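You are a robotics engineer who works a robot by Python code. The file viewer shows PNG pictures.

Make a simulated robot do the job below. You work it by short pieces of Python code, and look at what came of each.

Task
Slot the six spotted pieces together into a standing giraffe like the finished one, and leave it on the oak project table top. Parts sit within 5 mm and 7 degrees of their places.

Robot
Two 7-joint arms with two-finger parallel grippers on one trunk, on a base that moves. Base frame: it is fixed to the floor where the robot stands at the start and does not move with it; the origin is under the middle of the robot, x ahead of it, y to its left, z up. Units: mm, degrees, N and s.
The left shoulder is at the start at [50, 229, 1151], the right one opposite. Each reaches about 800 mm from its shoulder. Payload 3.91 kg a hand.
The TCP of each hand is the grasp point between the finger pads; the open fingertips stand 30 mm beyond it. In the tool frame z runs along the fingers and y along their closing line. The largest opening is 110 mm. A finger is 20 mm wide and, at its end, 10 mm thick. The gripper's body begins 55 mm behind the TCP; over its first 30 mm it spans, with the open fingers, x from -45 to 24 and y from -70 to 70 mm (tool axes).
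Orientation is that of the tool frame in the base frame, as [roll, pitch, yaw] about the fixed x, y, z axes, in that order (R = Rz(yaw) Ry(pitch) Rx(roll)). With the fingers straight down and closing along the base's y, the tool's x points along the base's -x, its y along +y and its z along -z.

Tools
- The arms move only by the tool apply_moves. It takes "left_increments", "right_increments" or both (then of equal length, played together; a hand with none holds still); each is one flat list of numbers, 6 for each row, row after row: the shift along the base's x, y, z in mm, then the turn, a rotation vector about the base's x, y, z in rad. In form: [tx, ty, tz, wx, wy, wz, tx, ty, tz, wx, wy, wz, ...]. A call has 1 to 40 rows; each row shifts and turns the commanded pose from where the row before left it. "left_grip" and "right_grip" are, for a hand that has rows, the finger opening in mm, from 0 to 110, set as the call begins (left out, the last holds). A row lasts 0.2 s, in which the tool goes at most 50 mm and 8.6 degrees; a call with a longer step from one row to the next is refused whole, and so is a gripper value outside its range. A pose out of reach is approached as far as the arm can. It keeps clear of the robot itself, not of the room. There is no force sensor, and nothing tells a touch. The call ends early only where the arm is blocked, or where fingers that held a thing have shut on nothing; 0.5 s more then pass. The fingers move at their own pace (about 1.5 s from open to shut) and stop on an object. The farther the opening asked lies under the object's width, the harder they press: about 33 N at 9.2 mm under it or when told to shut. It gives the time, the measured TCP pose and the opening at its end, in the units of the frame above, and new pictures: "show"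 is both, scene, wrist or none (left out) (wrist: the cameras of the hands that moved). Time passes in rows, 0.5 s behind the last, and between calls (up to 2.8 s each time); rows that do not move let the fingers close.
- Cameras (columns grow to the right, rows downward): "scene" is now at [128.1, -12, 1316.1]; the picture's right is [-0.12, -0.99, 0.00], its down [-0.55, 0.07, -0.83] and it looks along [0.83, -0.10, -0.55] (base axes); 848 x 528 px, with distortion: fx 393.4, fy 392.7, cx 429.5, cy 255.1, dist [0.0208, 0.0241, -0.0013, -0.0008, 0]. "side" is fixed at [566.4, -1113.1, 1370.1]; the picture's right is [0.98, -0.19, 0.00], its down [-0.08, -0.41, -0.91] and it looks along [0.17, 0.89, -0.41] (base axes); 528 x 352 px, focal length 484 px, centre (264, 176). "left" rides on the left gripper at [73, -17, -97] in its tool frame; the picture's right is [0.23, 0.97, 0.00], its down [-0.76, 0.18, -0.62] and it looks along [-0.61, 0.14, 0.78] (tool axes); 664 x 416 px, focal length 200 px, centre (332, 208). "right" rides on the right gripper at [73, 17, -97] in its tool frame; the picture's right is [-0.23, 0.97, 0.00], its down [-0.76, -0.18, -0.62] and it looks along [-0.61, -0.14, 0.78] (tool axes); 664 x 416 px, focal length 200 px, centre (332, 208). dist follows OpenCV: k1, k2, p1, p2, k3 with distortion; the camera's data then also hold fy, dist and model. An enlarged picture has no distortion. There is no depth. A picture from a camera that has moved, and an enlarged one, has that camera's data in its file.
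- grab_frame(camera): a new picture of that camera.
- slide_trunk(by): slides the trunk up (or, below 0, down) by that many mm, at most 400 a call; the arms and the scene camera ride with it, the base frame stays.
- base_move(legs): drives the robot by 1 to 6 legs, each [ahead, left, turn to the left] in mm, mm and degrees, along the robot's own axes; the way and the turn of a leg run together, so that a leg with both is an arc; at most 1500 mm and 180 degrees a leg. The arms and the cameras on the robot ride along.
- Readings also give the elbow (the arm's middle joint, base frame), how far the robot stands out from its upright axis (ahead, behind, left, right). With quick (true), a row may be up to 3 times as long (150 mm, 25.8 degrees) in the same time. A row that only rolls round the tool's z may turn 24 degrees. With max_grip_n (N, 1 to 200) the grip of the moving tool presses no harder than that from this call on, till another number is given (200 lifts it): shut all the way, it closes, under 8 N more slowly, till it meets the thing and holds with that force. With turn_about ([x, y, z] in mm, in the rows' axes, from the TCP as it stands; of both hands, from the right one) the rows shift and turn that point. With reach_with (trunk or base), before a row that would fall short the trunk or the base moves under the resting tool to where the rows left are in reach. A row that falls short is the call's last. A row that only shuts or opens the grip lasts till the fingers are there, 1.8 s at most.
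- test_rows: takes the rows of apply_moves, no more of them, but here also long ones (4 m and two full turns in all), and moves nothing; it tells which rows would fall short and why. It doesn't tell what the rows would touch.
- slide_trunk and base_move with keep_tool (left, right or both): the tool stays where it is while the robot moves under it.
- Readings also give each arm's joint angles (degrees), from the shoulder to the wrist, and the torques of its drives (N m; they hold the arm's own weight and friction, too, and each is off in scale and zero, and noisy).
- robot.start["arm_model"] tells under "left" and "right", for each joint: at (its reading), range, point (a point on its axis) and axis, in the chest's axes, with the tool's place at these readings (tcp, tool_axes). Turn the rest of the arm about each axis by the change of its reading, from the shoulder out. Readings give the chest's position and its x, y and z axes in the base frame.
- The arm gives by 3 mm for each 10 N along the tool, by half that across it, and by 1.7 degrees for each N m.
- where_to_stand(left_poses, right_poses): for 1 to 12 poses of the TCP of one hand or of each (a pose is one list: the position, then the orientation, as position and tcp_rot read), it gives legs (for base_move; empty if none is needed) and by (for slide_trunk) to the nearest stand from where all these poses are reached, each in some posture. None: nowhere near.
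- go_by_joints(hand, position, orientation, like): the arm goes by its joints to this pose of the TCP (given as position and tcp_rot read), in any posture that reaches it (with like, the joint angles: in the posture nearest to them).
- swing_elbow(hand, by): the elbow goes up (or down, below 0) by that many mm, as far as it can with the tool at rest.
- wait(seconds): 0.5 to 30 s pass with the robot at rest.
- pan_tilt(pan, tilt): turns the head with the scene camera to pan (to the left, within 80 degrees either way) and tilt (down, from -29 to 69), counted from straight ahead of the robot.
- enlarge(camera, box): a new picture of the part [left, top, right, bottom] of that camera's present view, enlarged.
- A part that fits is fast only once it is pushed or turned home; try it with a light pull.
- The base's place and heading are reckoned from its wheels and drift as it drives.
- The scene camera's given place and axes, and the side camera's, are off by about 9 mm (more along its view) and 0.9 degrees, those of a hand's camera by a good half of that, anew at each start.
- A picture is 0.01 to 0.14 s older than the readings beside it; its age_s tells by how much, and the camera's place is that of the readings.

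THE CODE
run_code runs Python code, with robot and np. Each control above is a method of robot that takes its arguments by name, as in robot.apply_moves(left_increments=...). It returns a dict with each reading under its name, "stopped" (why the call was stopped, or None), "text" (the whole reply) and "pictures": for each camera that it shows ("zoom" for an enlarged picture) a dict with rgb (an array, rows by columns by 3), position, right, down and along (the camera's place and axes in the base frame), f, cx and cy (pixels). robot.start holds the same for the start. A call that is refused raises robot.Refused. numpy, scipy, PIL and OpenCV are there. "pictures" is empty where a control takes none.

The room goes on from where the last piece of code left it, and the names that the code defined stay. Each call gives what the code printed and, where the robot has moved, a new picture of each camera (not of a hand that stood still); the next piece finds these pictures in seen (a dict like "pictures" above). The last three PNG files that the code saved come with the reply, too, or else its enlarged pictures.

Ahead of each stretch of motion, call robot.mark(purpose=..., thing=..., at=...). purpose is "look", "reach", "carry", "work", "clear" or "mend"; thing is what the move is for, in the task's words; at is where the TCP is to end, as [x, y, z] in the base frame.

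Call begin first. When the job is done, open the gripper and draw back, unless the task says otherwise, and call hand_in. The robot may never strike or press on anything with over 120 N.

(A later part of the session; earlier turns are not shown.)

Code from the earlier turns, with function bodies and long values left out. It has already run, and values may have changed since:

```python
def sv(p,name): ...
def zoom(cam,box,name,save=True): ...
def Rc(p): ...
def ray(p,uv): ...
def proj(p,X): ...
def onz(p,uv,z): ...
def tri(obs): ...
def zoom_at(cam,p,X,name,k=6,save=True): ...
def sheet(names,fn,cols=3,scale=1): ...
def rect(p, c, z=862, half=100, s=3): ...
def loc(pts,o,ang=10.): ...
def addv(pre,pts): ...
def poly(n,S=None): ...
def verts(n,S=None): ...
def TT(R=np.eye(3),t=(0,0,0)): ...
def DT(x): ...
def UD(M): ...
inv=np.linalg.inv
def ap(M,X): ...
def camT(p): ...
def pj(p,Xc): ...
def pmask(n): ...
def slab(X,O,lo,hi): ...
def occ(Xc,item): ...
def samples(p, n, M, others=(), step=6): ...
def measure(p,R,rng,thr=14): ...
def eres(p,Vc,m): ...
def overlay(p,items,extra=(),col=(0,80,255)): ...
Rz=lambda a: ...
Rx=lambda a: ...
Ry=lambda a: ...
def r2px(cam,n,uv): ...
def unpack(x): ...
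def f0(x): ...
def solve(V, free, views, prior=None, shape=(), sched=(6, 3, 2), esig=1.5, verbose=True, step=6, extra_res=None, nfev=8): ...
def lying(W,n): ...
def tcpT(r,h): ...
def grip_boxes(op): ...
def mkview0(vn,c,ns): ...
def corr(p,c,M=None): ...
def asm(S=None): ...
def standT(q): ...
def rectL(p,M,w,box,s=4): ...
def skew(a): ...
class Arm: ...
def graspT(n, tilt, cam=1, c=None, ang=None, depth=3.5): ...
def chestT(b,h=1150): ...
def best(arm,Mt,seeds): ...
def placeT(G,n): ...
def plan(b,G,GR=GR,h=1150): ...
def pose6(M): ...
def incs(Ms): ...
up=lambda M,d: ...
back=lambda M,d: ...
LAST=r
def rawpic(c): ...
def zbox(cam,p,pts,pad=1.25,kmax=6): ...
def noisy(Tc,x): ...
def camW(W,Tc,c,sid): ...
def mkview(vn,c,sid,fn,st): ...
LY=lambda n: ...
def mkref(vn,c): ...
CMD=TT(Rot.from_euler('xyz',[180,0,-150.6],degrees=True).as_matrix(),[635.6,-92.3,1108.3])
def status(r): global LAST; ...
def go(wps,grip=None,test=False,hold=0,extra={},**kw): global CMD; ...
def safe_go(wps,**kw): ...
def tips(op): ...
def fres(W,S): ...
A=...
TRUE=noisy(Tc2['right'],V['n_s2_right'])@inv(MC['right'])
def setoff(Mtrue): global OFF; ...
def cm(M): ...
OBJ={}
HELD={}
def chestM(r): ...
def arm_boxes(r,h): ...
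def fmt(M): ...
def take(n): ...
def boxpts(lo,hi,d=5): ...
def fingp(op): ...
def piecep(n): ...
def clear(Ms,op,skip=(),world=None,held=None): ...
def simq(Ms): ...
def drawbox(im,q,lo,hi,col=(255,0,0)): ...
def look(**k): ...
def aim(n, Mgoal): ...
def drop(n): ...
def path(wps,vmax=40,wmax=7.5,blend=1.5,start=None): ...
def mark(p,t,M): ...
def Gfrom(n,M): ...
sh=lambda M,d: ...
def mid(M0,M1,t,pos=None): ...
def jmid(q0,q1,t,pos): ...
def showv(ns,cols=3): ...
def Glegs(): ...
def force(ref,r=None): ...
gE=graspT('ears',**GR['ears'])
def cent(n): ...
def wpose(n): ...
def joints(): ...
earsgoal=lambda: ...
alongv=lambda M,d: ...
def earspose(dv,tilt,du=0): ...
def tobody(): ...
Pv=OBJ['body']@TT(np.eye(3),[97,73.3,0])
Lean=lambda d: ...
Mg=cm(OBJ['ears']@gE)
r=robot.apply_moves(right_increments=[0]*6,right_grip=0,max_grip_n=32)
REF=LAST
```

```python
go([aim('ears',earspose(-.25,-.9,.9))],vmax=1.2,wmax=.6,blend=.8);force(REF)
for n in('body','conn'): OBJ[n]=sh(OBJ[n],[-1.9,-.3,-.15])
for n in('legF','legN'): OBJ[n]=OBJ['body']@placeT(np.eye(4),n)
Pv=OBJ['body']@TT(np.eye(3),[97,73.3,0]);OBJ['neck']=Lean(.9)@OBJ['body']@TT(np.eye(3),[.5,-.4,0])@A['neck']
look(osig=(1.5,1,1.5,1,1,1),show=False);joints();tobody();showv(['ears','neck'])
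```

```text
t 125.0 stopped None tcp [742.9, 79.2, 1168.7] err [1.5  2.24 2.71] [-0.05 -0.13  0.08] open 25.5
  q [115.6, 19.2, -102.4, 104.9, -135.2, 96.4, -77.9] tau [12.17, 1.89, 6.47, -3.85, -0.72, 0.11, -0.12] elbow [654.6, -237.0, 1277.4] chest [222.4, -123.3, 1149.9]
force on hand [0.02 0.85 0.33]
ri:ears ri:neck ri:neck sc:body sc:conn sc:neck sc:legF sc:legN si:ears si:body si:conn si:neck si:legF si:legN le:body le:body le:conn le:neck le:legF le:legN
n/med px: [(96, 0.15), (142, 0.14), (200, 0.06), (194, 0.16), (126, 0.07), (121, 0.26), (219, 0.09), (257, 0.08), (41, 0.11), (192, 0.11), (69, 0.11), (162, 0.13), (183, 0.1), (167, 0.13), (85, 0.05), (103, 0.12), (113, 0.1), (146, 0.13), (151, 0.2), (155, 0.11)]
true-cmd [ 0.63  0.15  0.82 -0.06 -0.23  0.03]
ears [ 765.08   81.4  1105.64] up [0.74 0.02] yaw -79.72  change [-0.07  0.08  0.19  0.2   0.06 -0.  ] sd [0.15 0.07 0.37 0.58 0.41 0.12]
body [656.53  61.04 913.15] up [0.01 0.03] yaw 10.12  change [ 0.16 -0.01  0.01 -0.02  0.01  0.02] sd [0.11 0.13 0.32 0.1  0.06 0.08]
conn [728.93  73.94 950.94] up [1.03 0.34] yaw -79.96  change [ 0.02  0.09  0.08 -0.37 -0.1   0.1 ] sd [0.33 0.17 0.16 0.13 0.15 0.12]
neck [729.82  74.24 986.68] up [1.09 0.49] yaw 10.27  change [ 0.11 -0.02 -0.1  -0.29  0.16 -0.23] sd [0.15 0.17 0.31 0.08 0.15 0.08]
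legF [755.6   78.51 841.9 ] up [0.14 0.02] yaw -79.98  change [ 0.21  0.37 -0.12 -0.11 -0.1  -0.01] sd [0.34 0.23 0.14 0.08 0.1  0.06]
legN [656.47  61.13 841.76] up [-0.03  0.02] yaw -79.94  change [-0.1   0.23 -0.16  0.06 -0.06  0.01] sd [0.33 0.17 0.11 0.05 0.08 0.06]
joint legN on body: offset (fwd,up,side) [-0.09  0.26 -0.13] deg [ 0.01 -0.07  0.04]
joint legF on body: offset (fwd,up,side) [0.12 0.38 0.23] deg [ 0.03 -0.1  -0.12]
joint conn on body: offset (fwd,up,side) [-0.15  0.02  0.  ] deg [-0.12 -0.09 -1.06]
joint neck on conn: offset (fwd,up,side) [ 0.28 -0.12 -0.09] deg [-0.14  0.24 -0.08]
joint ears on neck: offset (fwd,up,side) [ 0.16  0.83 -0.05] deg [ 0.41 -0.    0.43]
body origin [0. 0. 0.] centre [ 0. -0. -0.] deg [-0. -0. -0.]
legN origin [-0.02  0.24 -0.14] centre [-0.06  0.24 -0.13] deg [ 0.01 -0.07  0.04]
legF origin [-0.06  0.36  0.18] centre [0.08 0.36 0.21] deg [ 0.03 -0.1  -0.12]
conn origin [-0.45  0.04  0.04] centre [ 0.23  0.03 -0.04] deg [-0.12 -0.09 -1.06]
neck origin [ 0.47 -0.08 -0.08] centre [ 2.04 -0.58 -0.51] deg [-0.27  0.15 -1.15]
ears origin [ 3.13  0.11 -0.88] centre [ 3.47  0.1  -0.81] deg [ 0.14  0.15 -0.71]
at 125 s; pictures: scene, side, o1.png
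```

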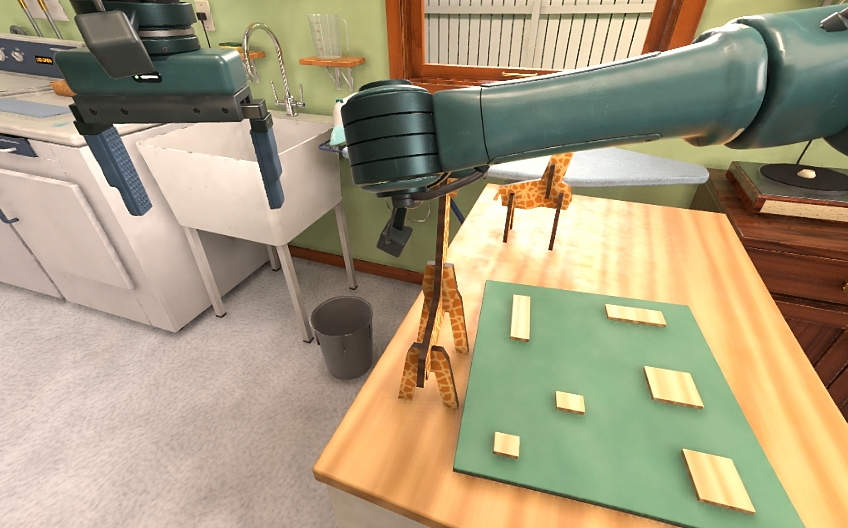

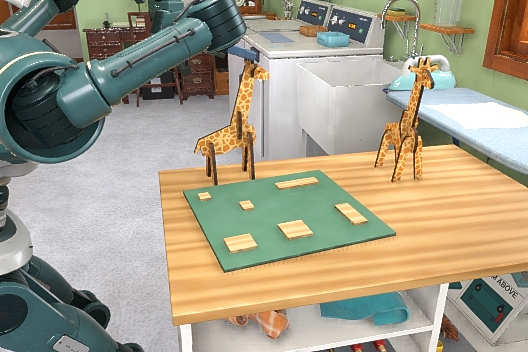

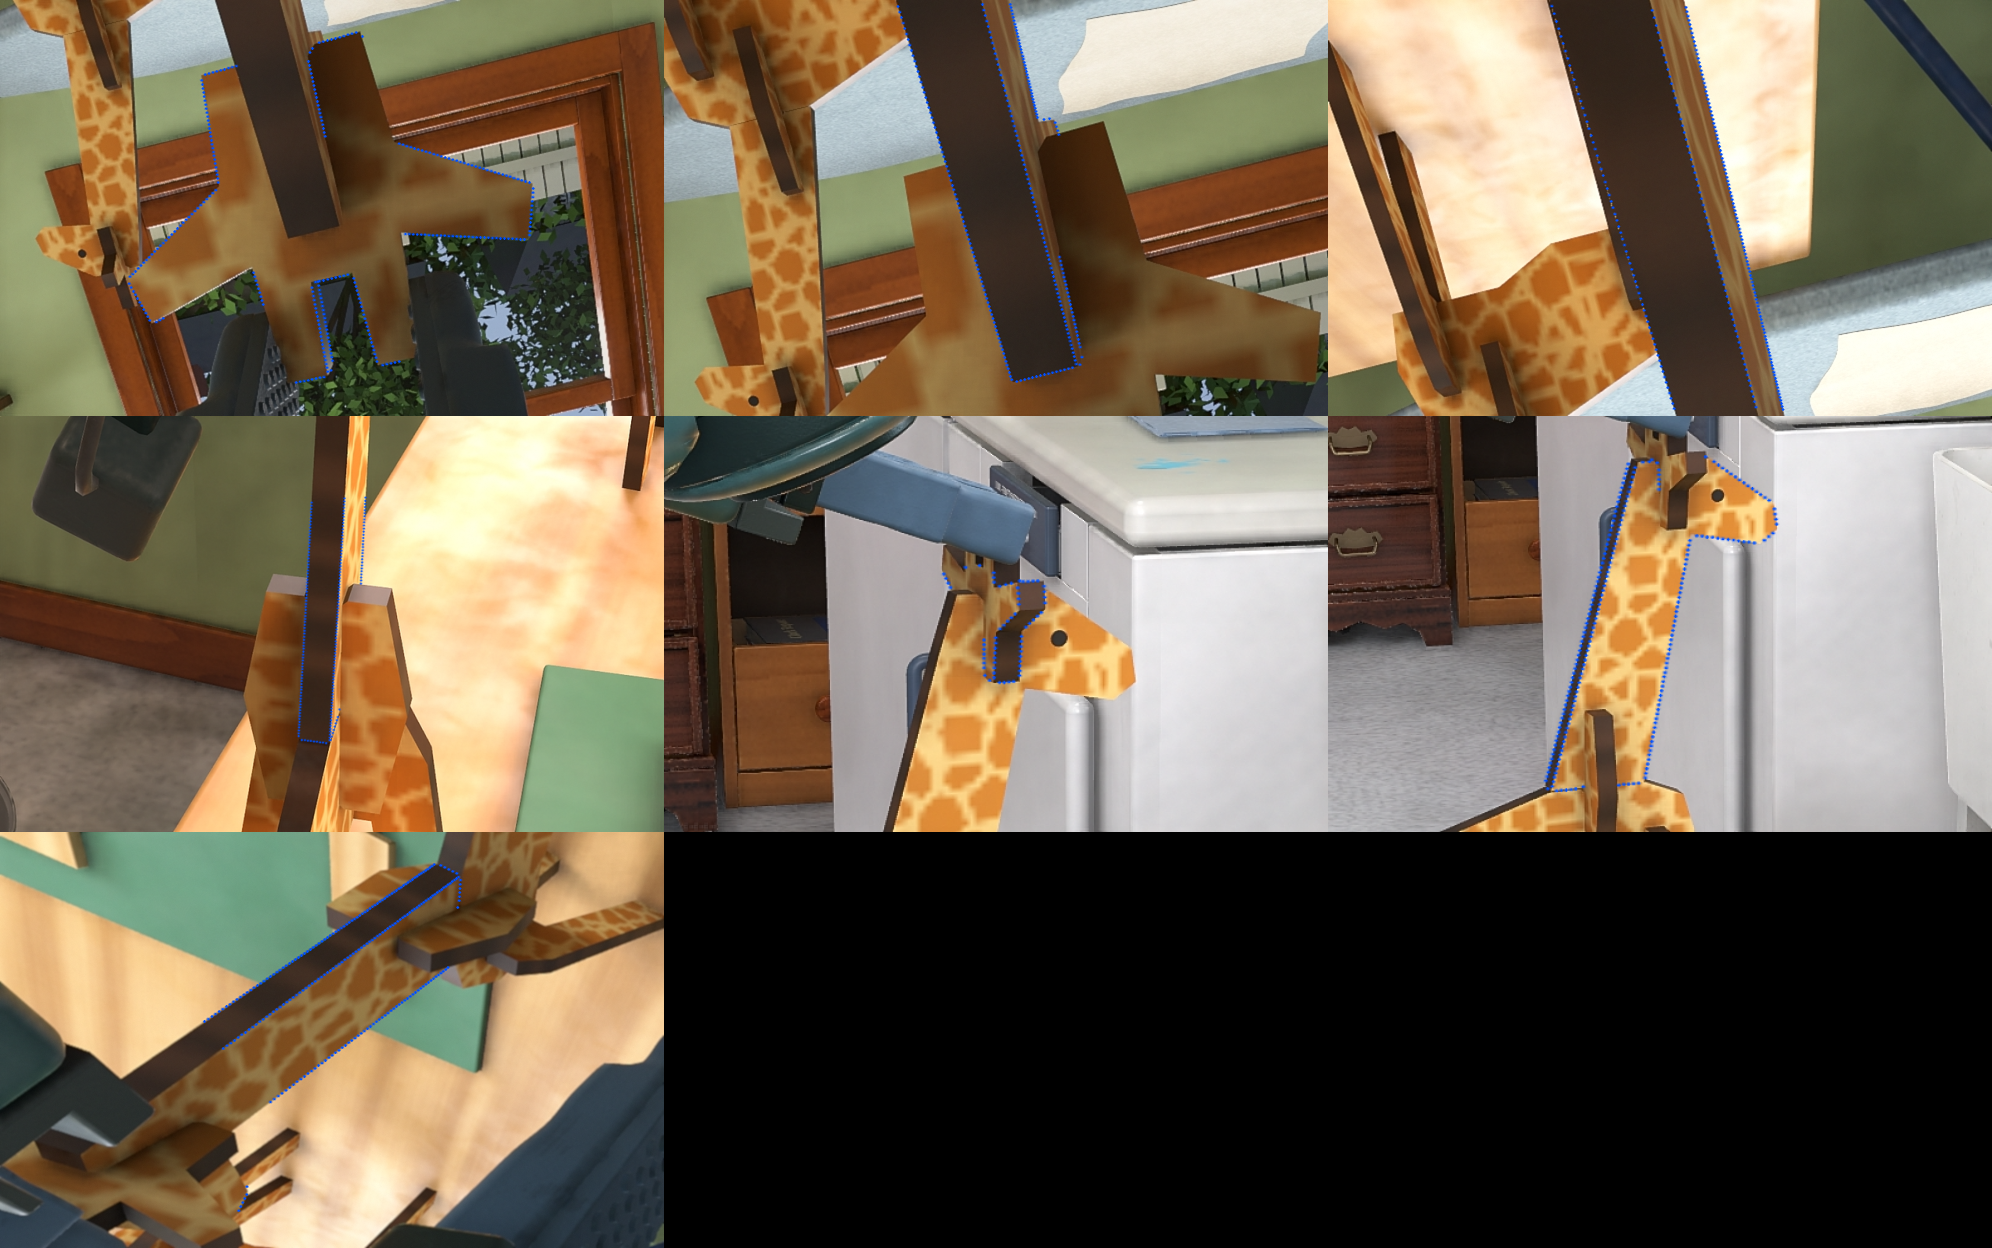

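```python
Mc=up(back(CMD,55),20);mark('clear','ears piece of the giraffe',Mc)
r=robot.apply_moves(right_increments=[0]*6,right_grip=42);status(r);drop('ears');OBJ['ears']=earsgoal()
look(osig=(1.5,1,1.5,1,1,1),show=False);joints();tobody();showv(['ears','neck'])
```

```text
t 125.8 stopped None tcp [743.2, 78.9, 1168.8] err [1.8  1.94 2.81] [-0.01 -0.13  0.07] open 41.4
  q [115.6, 19.3, -102.4, 104.9, -135.1, 96.3, -78.0] tau [12.01, 1.61, 6.28, -3.94, -0.78, 0.2, -0.07] elbow [654.6, -237.0, 1277.4] chest [222.4, -123.3, 1149.9]
ri:neck ri:neck ri:ears sc:body sc:conn sc:neck sc:legF sc:legN si:body si:conn si:neck si:legF si:legN si:ears le:body le:body le:conn le:neck le:legF le:legN
n/med px: [(138, 0.15), (204, 0.05), (154, 0.16), (193, 0.16), (125, 0.05), (123, 0.25), (221, 0.09), (254, 0.07), (191, 0.1), (69, 0.1), (164, 0.12), (183, 0.09), (167, 0.12), (41, 0.1), (87, 0.08), (131, 0.16), (100, 0.1), (156, 0.11), (159, 0.19), (152, 0.12)]
true-cmd [ 0.76 -0.09  0.89 -0.04 -0.35  0.04]
body [656.5   61.09 913.13] up [ 0.01 -0.01] yaw 10.13  change [-0.02 -0.02 -0.05  0.04  0.01  0.01] sd [0.11 0.13 0.31 0.09 0.06 0.08]
conn [728.88  73.97 950.92] up [1.11 0.29] yaw -79.95  change [-0.03 -0.01  0.04 -0.06  0.01 -0.06] sd [0.32 0.16 0.16 0.14 0.16 0.12]
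neck [729.82  74.28 986.73] up [1.28 0.29] yaw 10.26  change [ 0.01  0.05 -0.04  0.23 -0.01 -0.15] sd [0.15 0.16 0.31 0.08 0.15 0.08]
legF [755.6   78.54 841.91] up [0.13 0.03] yaw -79.98  change [-0.03  0.01 -0.    0.01  0.    0.01] sd [0.33 0.23 0.14 0.08 0.1  0.06]
legN [656.47  61.16 841.76] up [-0.05  0.02] yaw -79.95  change [-0.03  0.01 -0.01  0.02 -0.01  0.01] sd [0.33 0.17 0.11 0.05 0.08 0.06]
ears [ 765.5    80.78 1104.72] up [1.35 0.37] yaw -79.81  change [ 0.54 -0.03 -0.6  -0.23 -0.09 -0.16] sd [0.32 0.16 0.26 0.44 0.39 0.14]
joint legN on body: offset (fwd,up,side) [-0.09  0.29 -0.13] deg [-0.04 -0.08  0.05]
joint legF on body: offset (fwd,up,side) [0.13 0.4  0.23] deg [-0.02 -0.11 -0.12]
joint conn on body: offset (fwd,up,side) [-0.15  0.01  0.01] deg [-0.1  -0.08 -1.13]
joint neck on conn: offset (fwd,up,side) [ 0.32 -0.05 -0.07] deg [ 0.04  0.21 -0.17]
joint ears on neck: offset (fwd,up,side) [ 0.28 -0.04  0.07] deg [-0.07 -0.08 -0.08]
body origin [0. 0. 0.] centre [ 0. -0.  0.] deg [0. 0. 0.]
legN origin [-0.01  0.27 -0.07] centre [-0.06  0.27 -0.11] deg [-0.04 -0.08  0.05]
legF origin [-0.05  0.38  0.26] centre [0.09 0.38 0.24] deg [-0.02 -0.11 -0.12]
conn origin [-0.47  0.03  0.04] centre [ 0.25  0.03 -0.02] deg [-0.1  -0.08 -1.13]
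neck origin [ 0.5  -0.02 -0.11] centre [ 2.29 -0.58 -0.26] deg [-0.07  0.14 -1.3 ]
ears origin [ 3.47 -0.8  -0.25] centre [ 4.14 -0.81 -0.32] deg [-0.14  0.05 -1.38]
at 126 s; pictures: scene, right, side, o1.png
```

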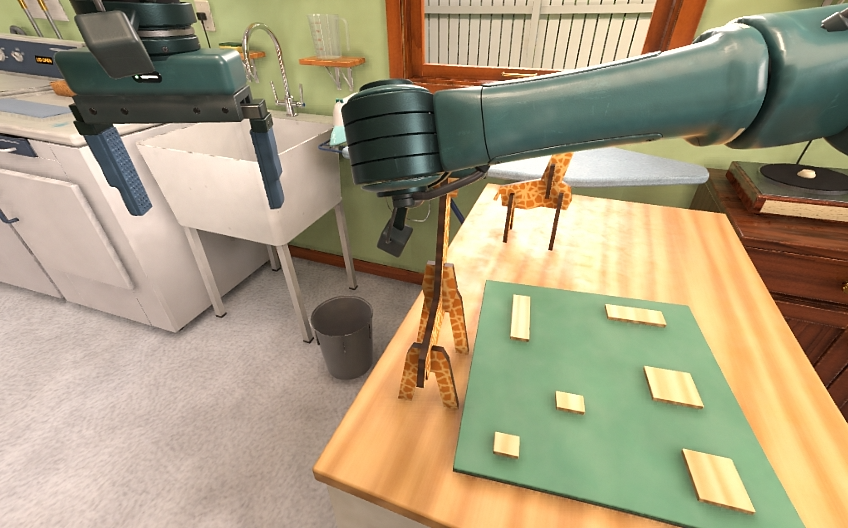

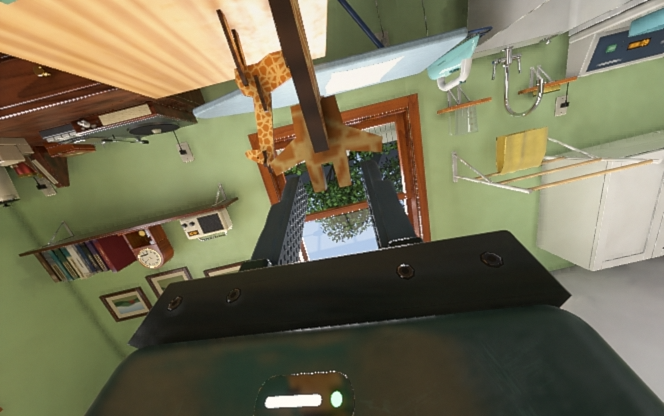

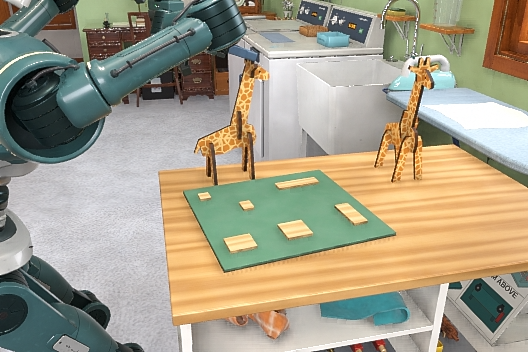

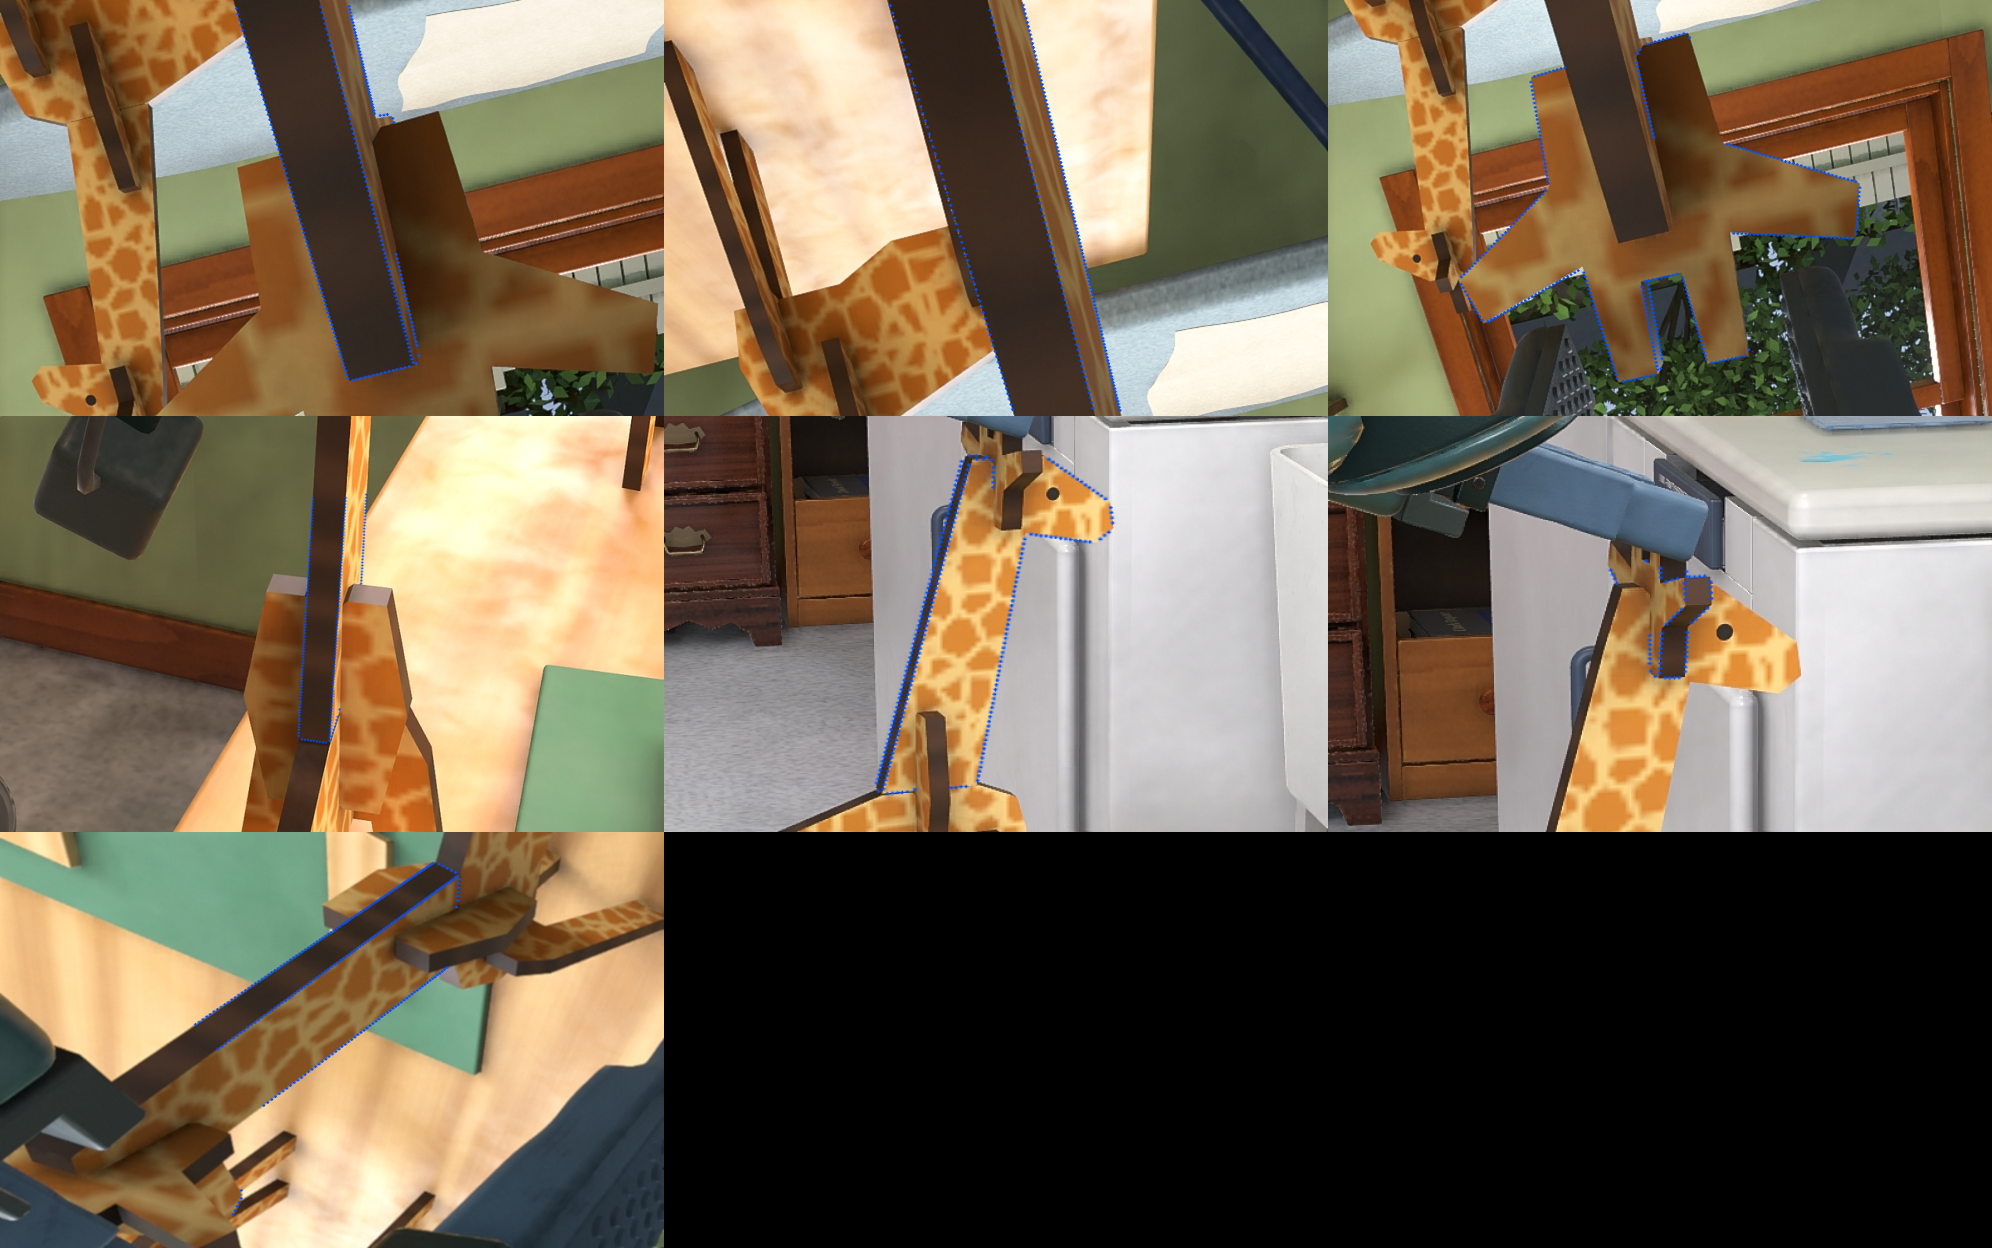

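```python
print(HELD)
Me=sh(Mc,[-40,-130,10])
Ms=path([Mc],vmax=18,blend=.8)
print([m[:3,3].round().tolist() for m in Ms])
clear(Ms,42)
Ms2=path([Mc,Me],vmax=22,blend=.8)
print([m[:3,3].round().tolist() for m in Ms2])
clear(Ms2,42)
print(robot.test_rows(right_increments=incs(Ms2))['text'])
```

```text
{}
[[741.0, 77.0, 1166.0], [738.0, 76.0, 1169.0], [728.0, 75.0, 1176.0], [716.0, 72.0, 1186.0], [704.0, 70.0, 1195.0], [694.0, 69.0, 1203.0], [691.0, 68.0, 1206.0]]
hand obj [62, 62, 61, 60, 58, 56, 56]
hand tab [267, 270, 277, 287, 296, 304, 307]
fing obj [3, 6, 11, 24, 38, 50, 55]
fing tab [303, 306, 314, 323, 333, 340, 343]
[[741.0, 77.0, 1166.0], [736.0, 76.0, 1170.0], [722.0, 73.0, 1181.0], [705.0, 70.0, 1195.0], [691.0, 62.0, 1204.0], [683.0, 44.0, 1207.0], [677.0, 24.0, 1209.0], [671.0, 3.0, 1211.0], [665.0, -17.0, 1212.0], [658.0, -38.0, 1214.0], [653.0, -56.0, 1215.0], [651.0, -62.0, 1216.0]]
hand obj [62, 62, 60, 58, 62, 78, 97, 116, 135, 154, 171, 177]
hand tab [267, 271, 283, 296, 305, 309, 310, 312, 313, 315, 316, 317]
fing obj [3, 7, 18, 37, 54, 65, 75, 86, 100, 114, 128, 133]
fing tab [303, 307, 319, 332, 341, 345, 346, 348, 349, 351, 352, 353]
every row is in reach
at 126 s; pictures: scene, side
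```

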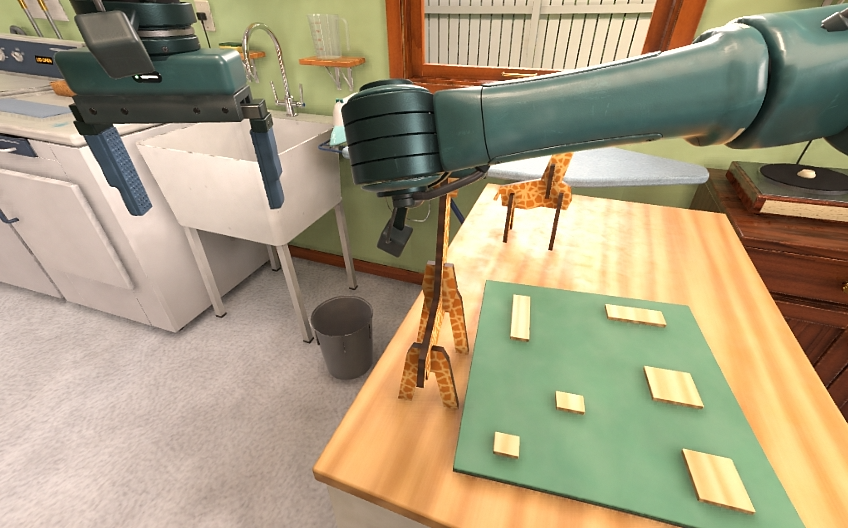

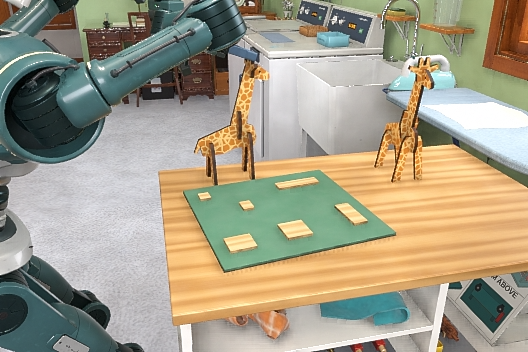

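```python
mark('clear','ears piece of the giraffe',Me)
r=safe_go([Mc,Me],vmax=[18,28],blend=.8)
```

```text
t 128.4 stopped None tcp [651.8, -59.4, 1216.6] err [1.01 2.67 1.06] [-0.01 -0.13  0.27] open 41.4
  q [141.5, 34.8, -105.1, 136.1, -112.8, 100.8, -68.3] tau [6.65, -1.04, 4.58, -5.88, -0.71, 0.47, -0.05] elbow [601.7, -353.7, 1356.1] chest [222.3, -123.3, 1150.2]
at 128 s; pictures: scene, right, side
```

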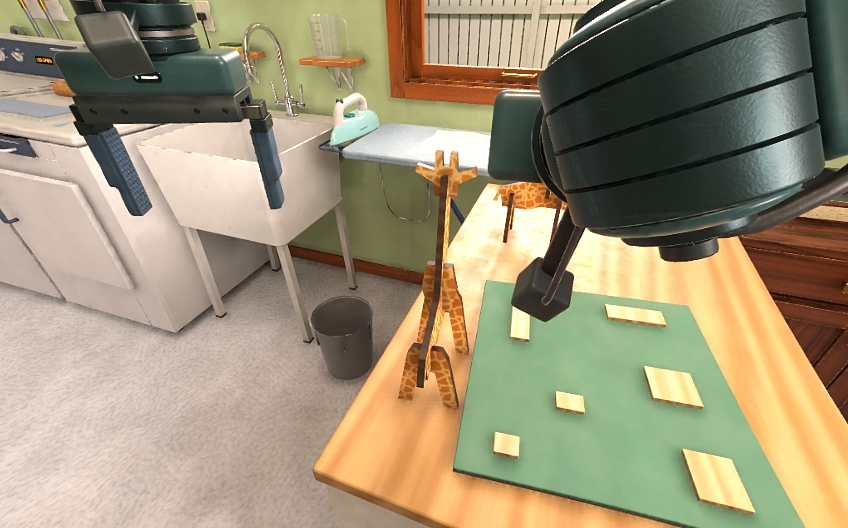

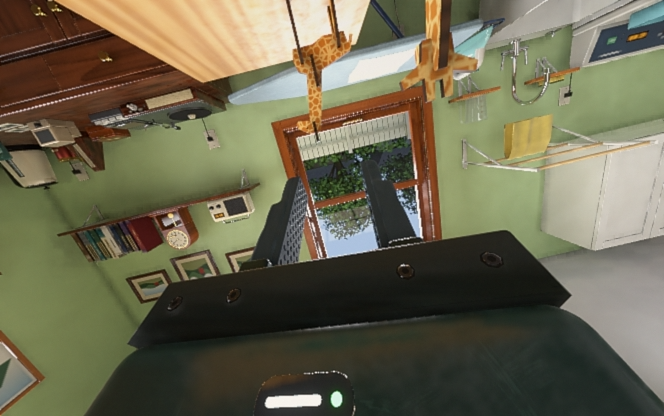

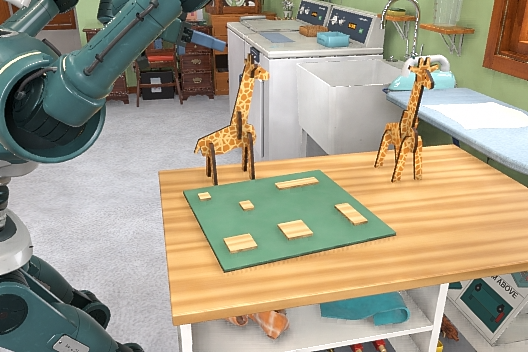

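```python
look(osig=(1.5,1,1.5,1,1,1),show=True); joints(); tobody()
```

```text
ri:neck ri:ears sc:body sc:conn sc:neck sc:legF sc:legN sc:ears si:body si:conn si:neck si:legF si:legN si:ears le:body le:body le:conn le:neck le:legF le:legN le:ears
n/med px: [(208, 0.29), (199, 0.12), (187, 0.19), (128, 0.05), (179, 0.13), (222, 0.08), (253, 0.07), (88, 0.17), (191, 0.09), (69, 0.1), (166, 0.17), (183, 0.08), (164, 0.13), (88, 0.2), (77, 0.05), (121, 0.1), (127, 0.08), (209, 0.17), (148, 0.25), (162, 0.13), (255, 0.11)]
true-cmd [ 0.28  1.02 -0.04  0.01 -0.3   0.19]
body [656.49  61.19 913.08] up [ 0.01 -0.03] yaw 10.12  change [ 0.01 -0.05 -0.1   0.02 -0.01  0.01] sd [0.11 0.13 0.3  0.09 0.06 0.08]
conn [728.89  74.05 950.83] up [1.09 0.28] yaw -79.94  change [-0.08 -0.09 -0.02  0.02  0.01 -0.01] sd [0.31 0.15 0.15 0.13 0.14 0.11]
neck [729.83  74.31 986.93] up [1.37 0.31] yaw 10.16  change [ 0.01  0.2  -0.02 -0.   -0.11 -0.09] sd [0.14 0.14 0.3  0.06 0.12 0.06]
legF [755.62  78.62 841.82] up [0.11 0.02] yaw -79.96  change [-0.08 -0.09 -0.03  0.01  0.02 -0.01] sd [0.33 0.22 0.14 0.08 0.1  0.06]
legN [656.48  61.27 841.69] up [-0.05  0.01] yaw -79.93  change [-0.1  -0.07 -0.03  0.01  0.02 -0.  ] sd [0.32 0.16 0.11 0.05 0.08 0.06]
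ears [ 765.45   80.89 1104.84] up [1.27 0.3 ] yaw -79.73  change [-0.12  0.12  0.03  0.08  0.09 -0.06] sd [0.29 0.12 0.14 0.11 0.12 0.07]
joint legN on body: offset (fwd,up,side) [-0.08  0.26 -0.12] deg [-0.06 -0.05  0.05]
joint legF on body: offset (fwd,up,side) [0.13 0.34 0.24] deg [-0.04 -0.09 -0.11]
joint conn on body: offset (fwd,up,side) [-0.15 -0.03  0.01] deg [-0.12 -0.07 -1.12]
joint neck on conn: offset (fwd,up,side) [ 0.37  0.24 -0.03] deg [ 0.02  0.1  -0.28]
joint ears on neck: offset (fwd,up,side) [ 0.01 -0.07 -0.07] deg [-0.01  0.11  0.1 ]
body origin [0. 0. 0.] centre [ 0.  0. -0.] deg [ 0.  0. -0.]
legN origin [-0.    0.24 -0.03] centre [-0.05  0.24 -0.09] deg [-0.06 -0.05  0.05]
legF origin [-0.04  0.32  0.31] centre [0.09 0.32 0.27] deg [-0.04 -0.09 -0.11]
conn origin [-0.46 -0.01  0.04] centre [ 0.26 -0.02 -0.03] deg [-0.12 -0.07 -1.12]
neck origin [ 0.51  0.23 -0.07] centre [ 2.44 -0.38 -0.22] deg [-0.1   0.03 -1.4 ]
ears origin [ 3.46 -0.64 -0.35] centre [ 4.08 -0.65 -0.41] deg [-0.11  0.15 -1.3 ]
at 128 s; pictures: look.png
```

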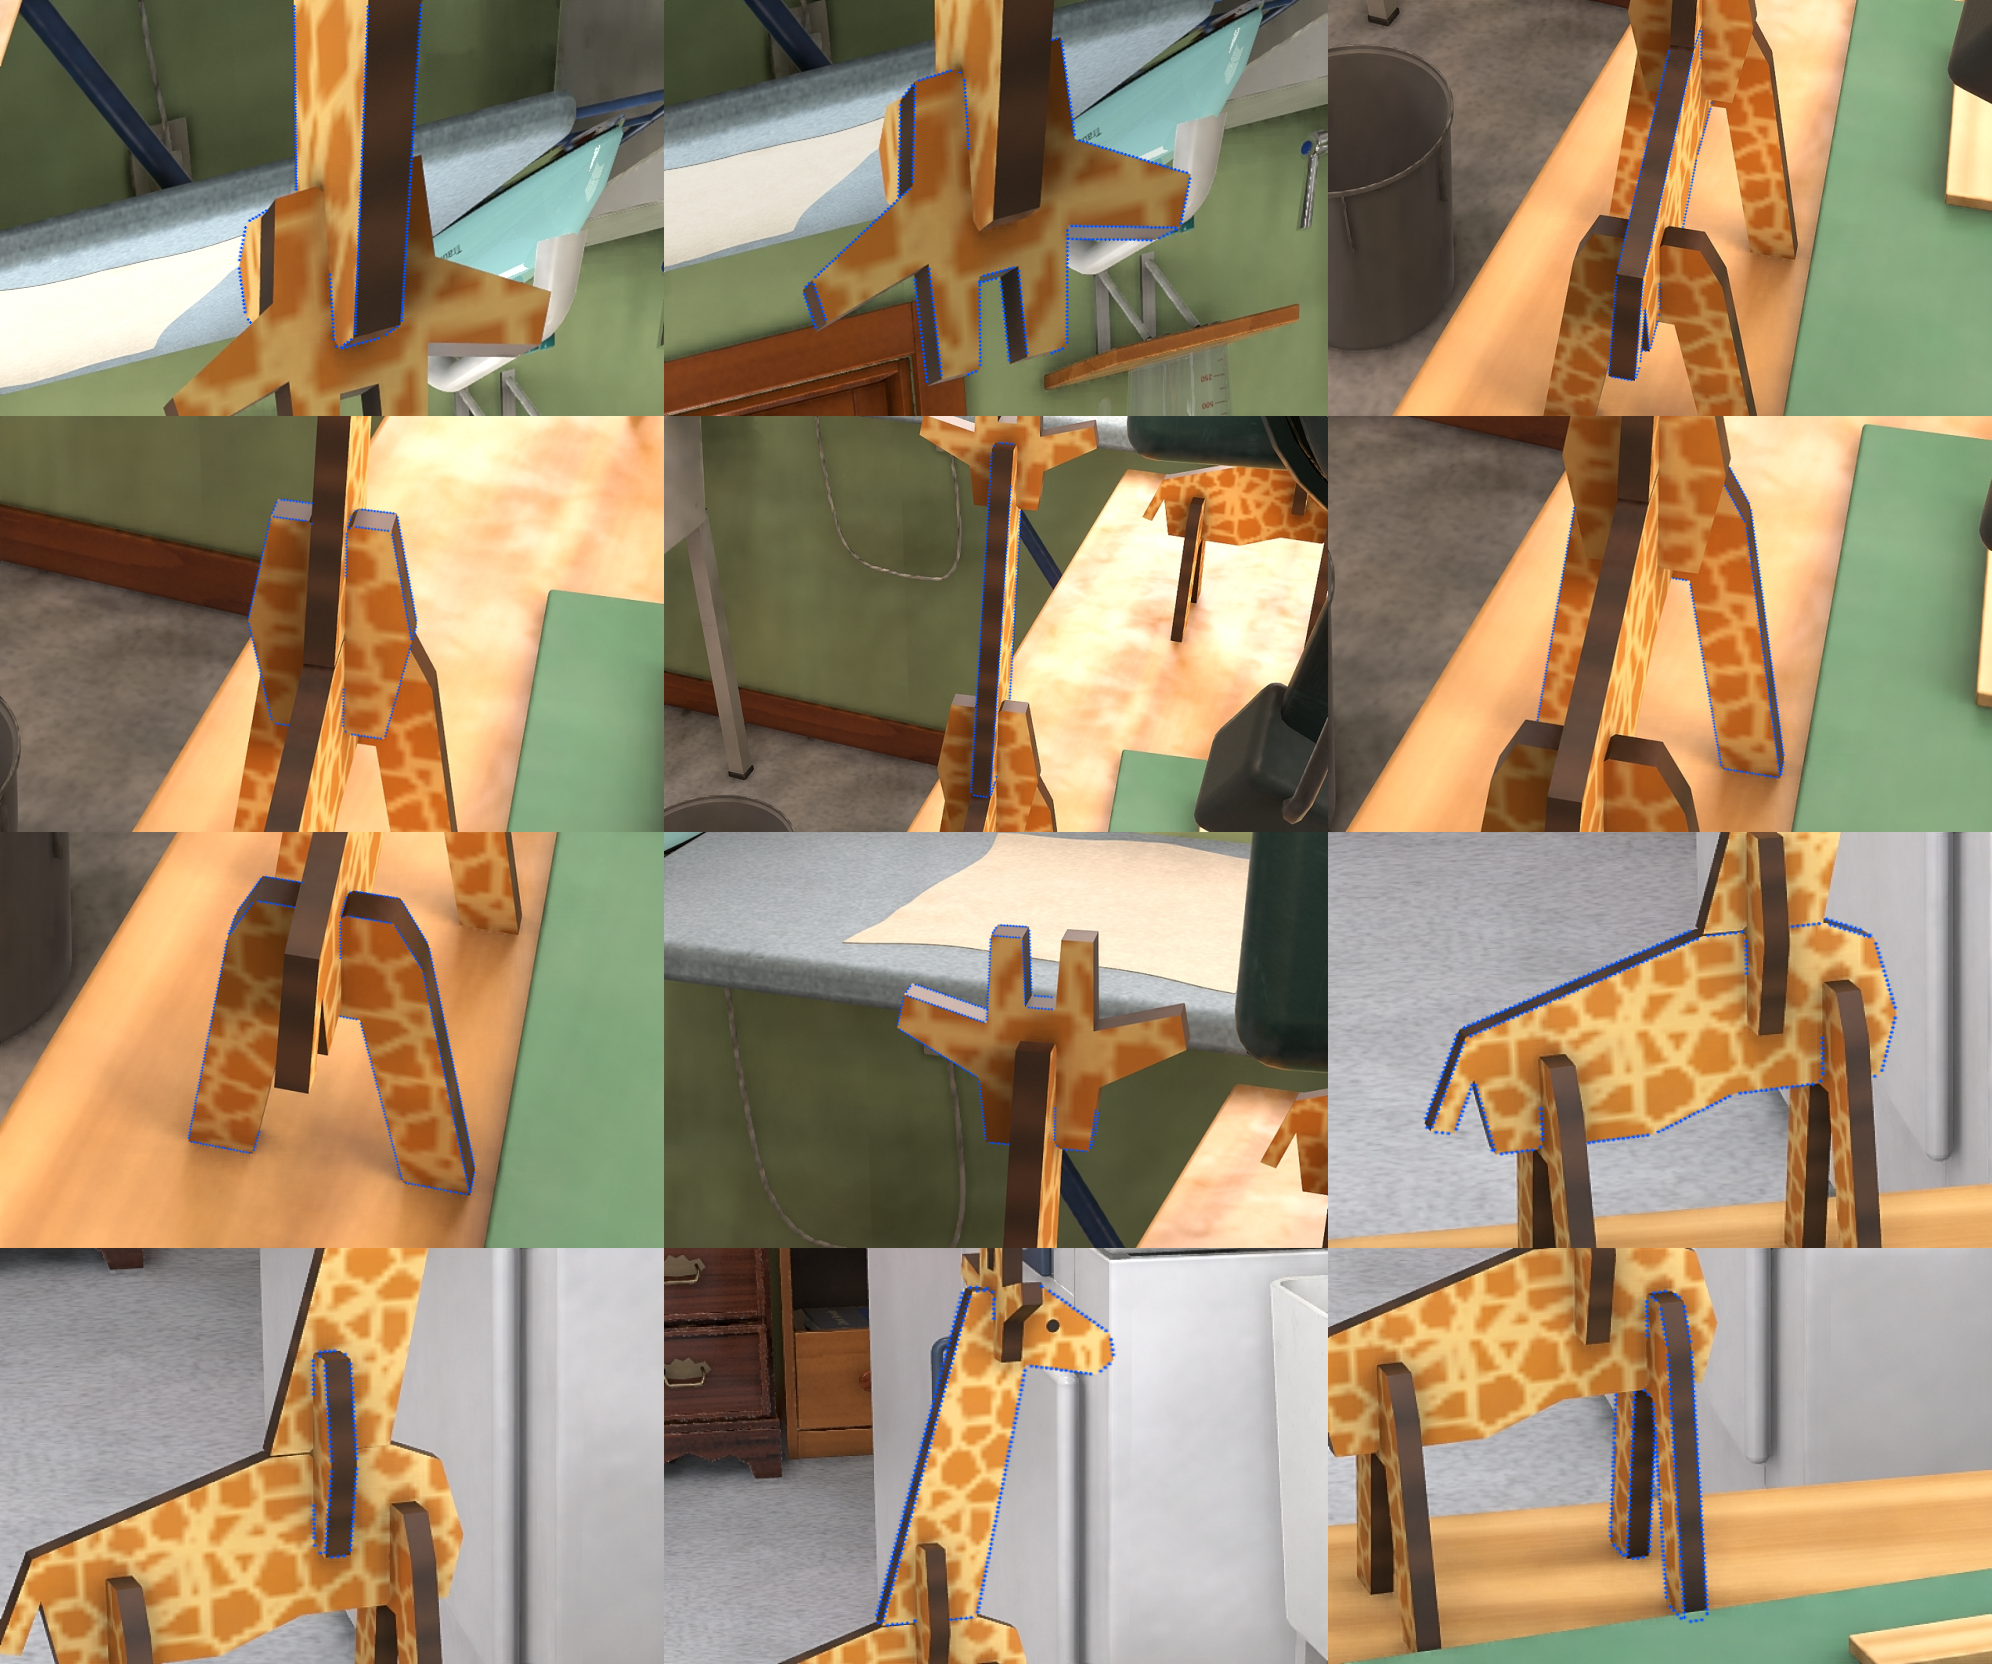

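```python
z=robot.enlarge(camera='side',box=[170,35,470,235])
```

```text
at 128 s; pictures: 1073_zoom.png
```

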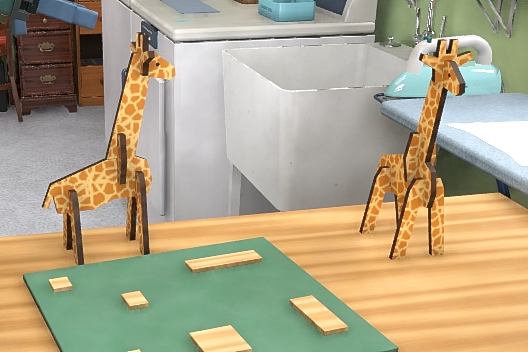

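Request:
hand_in()

```text
Handed in.
```

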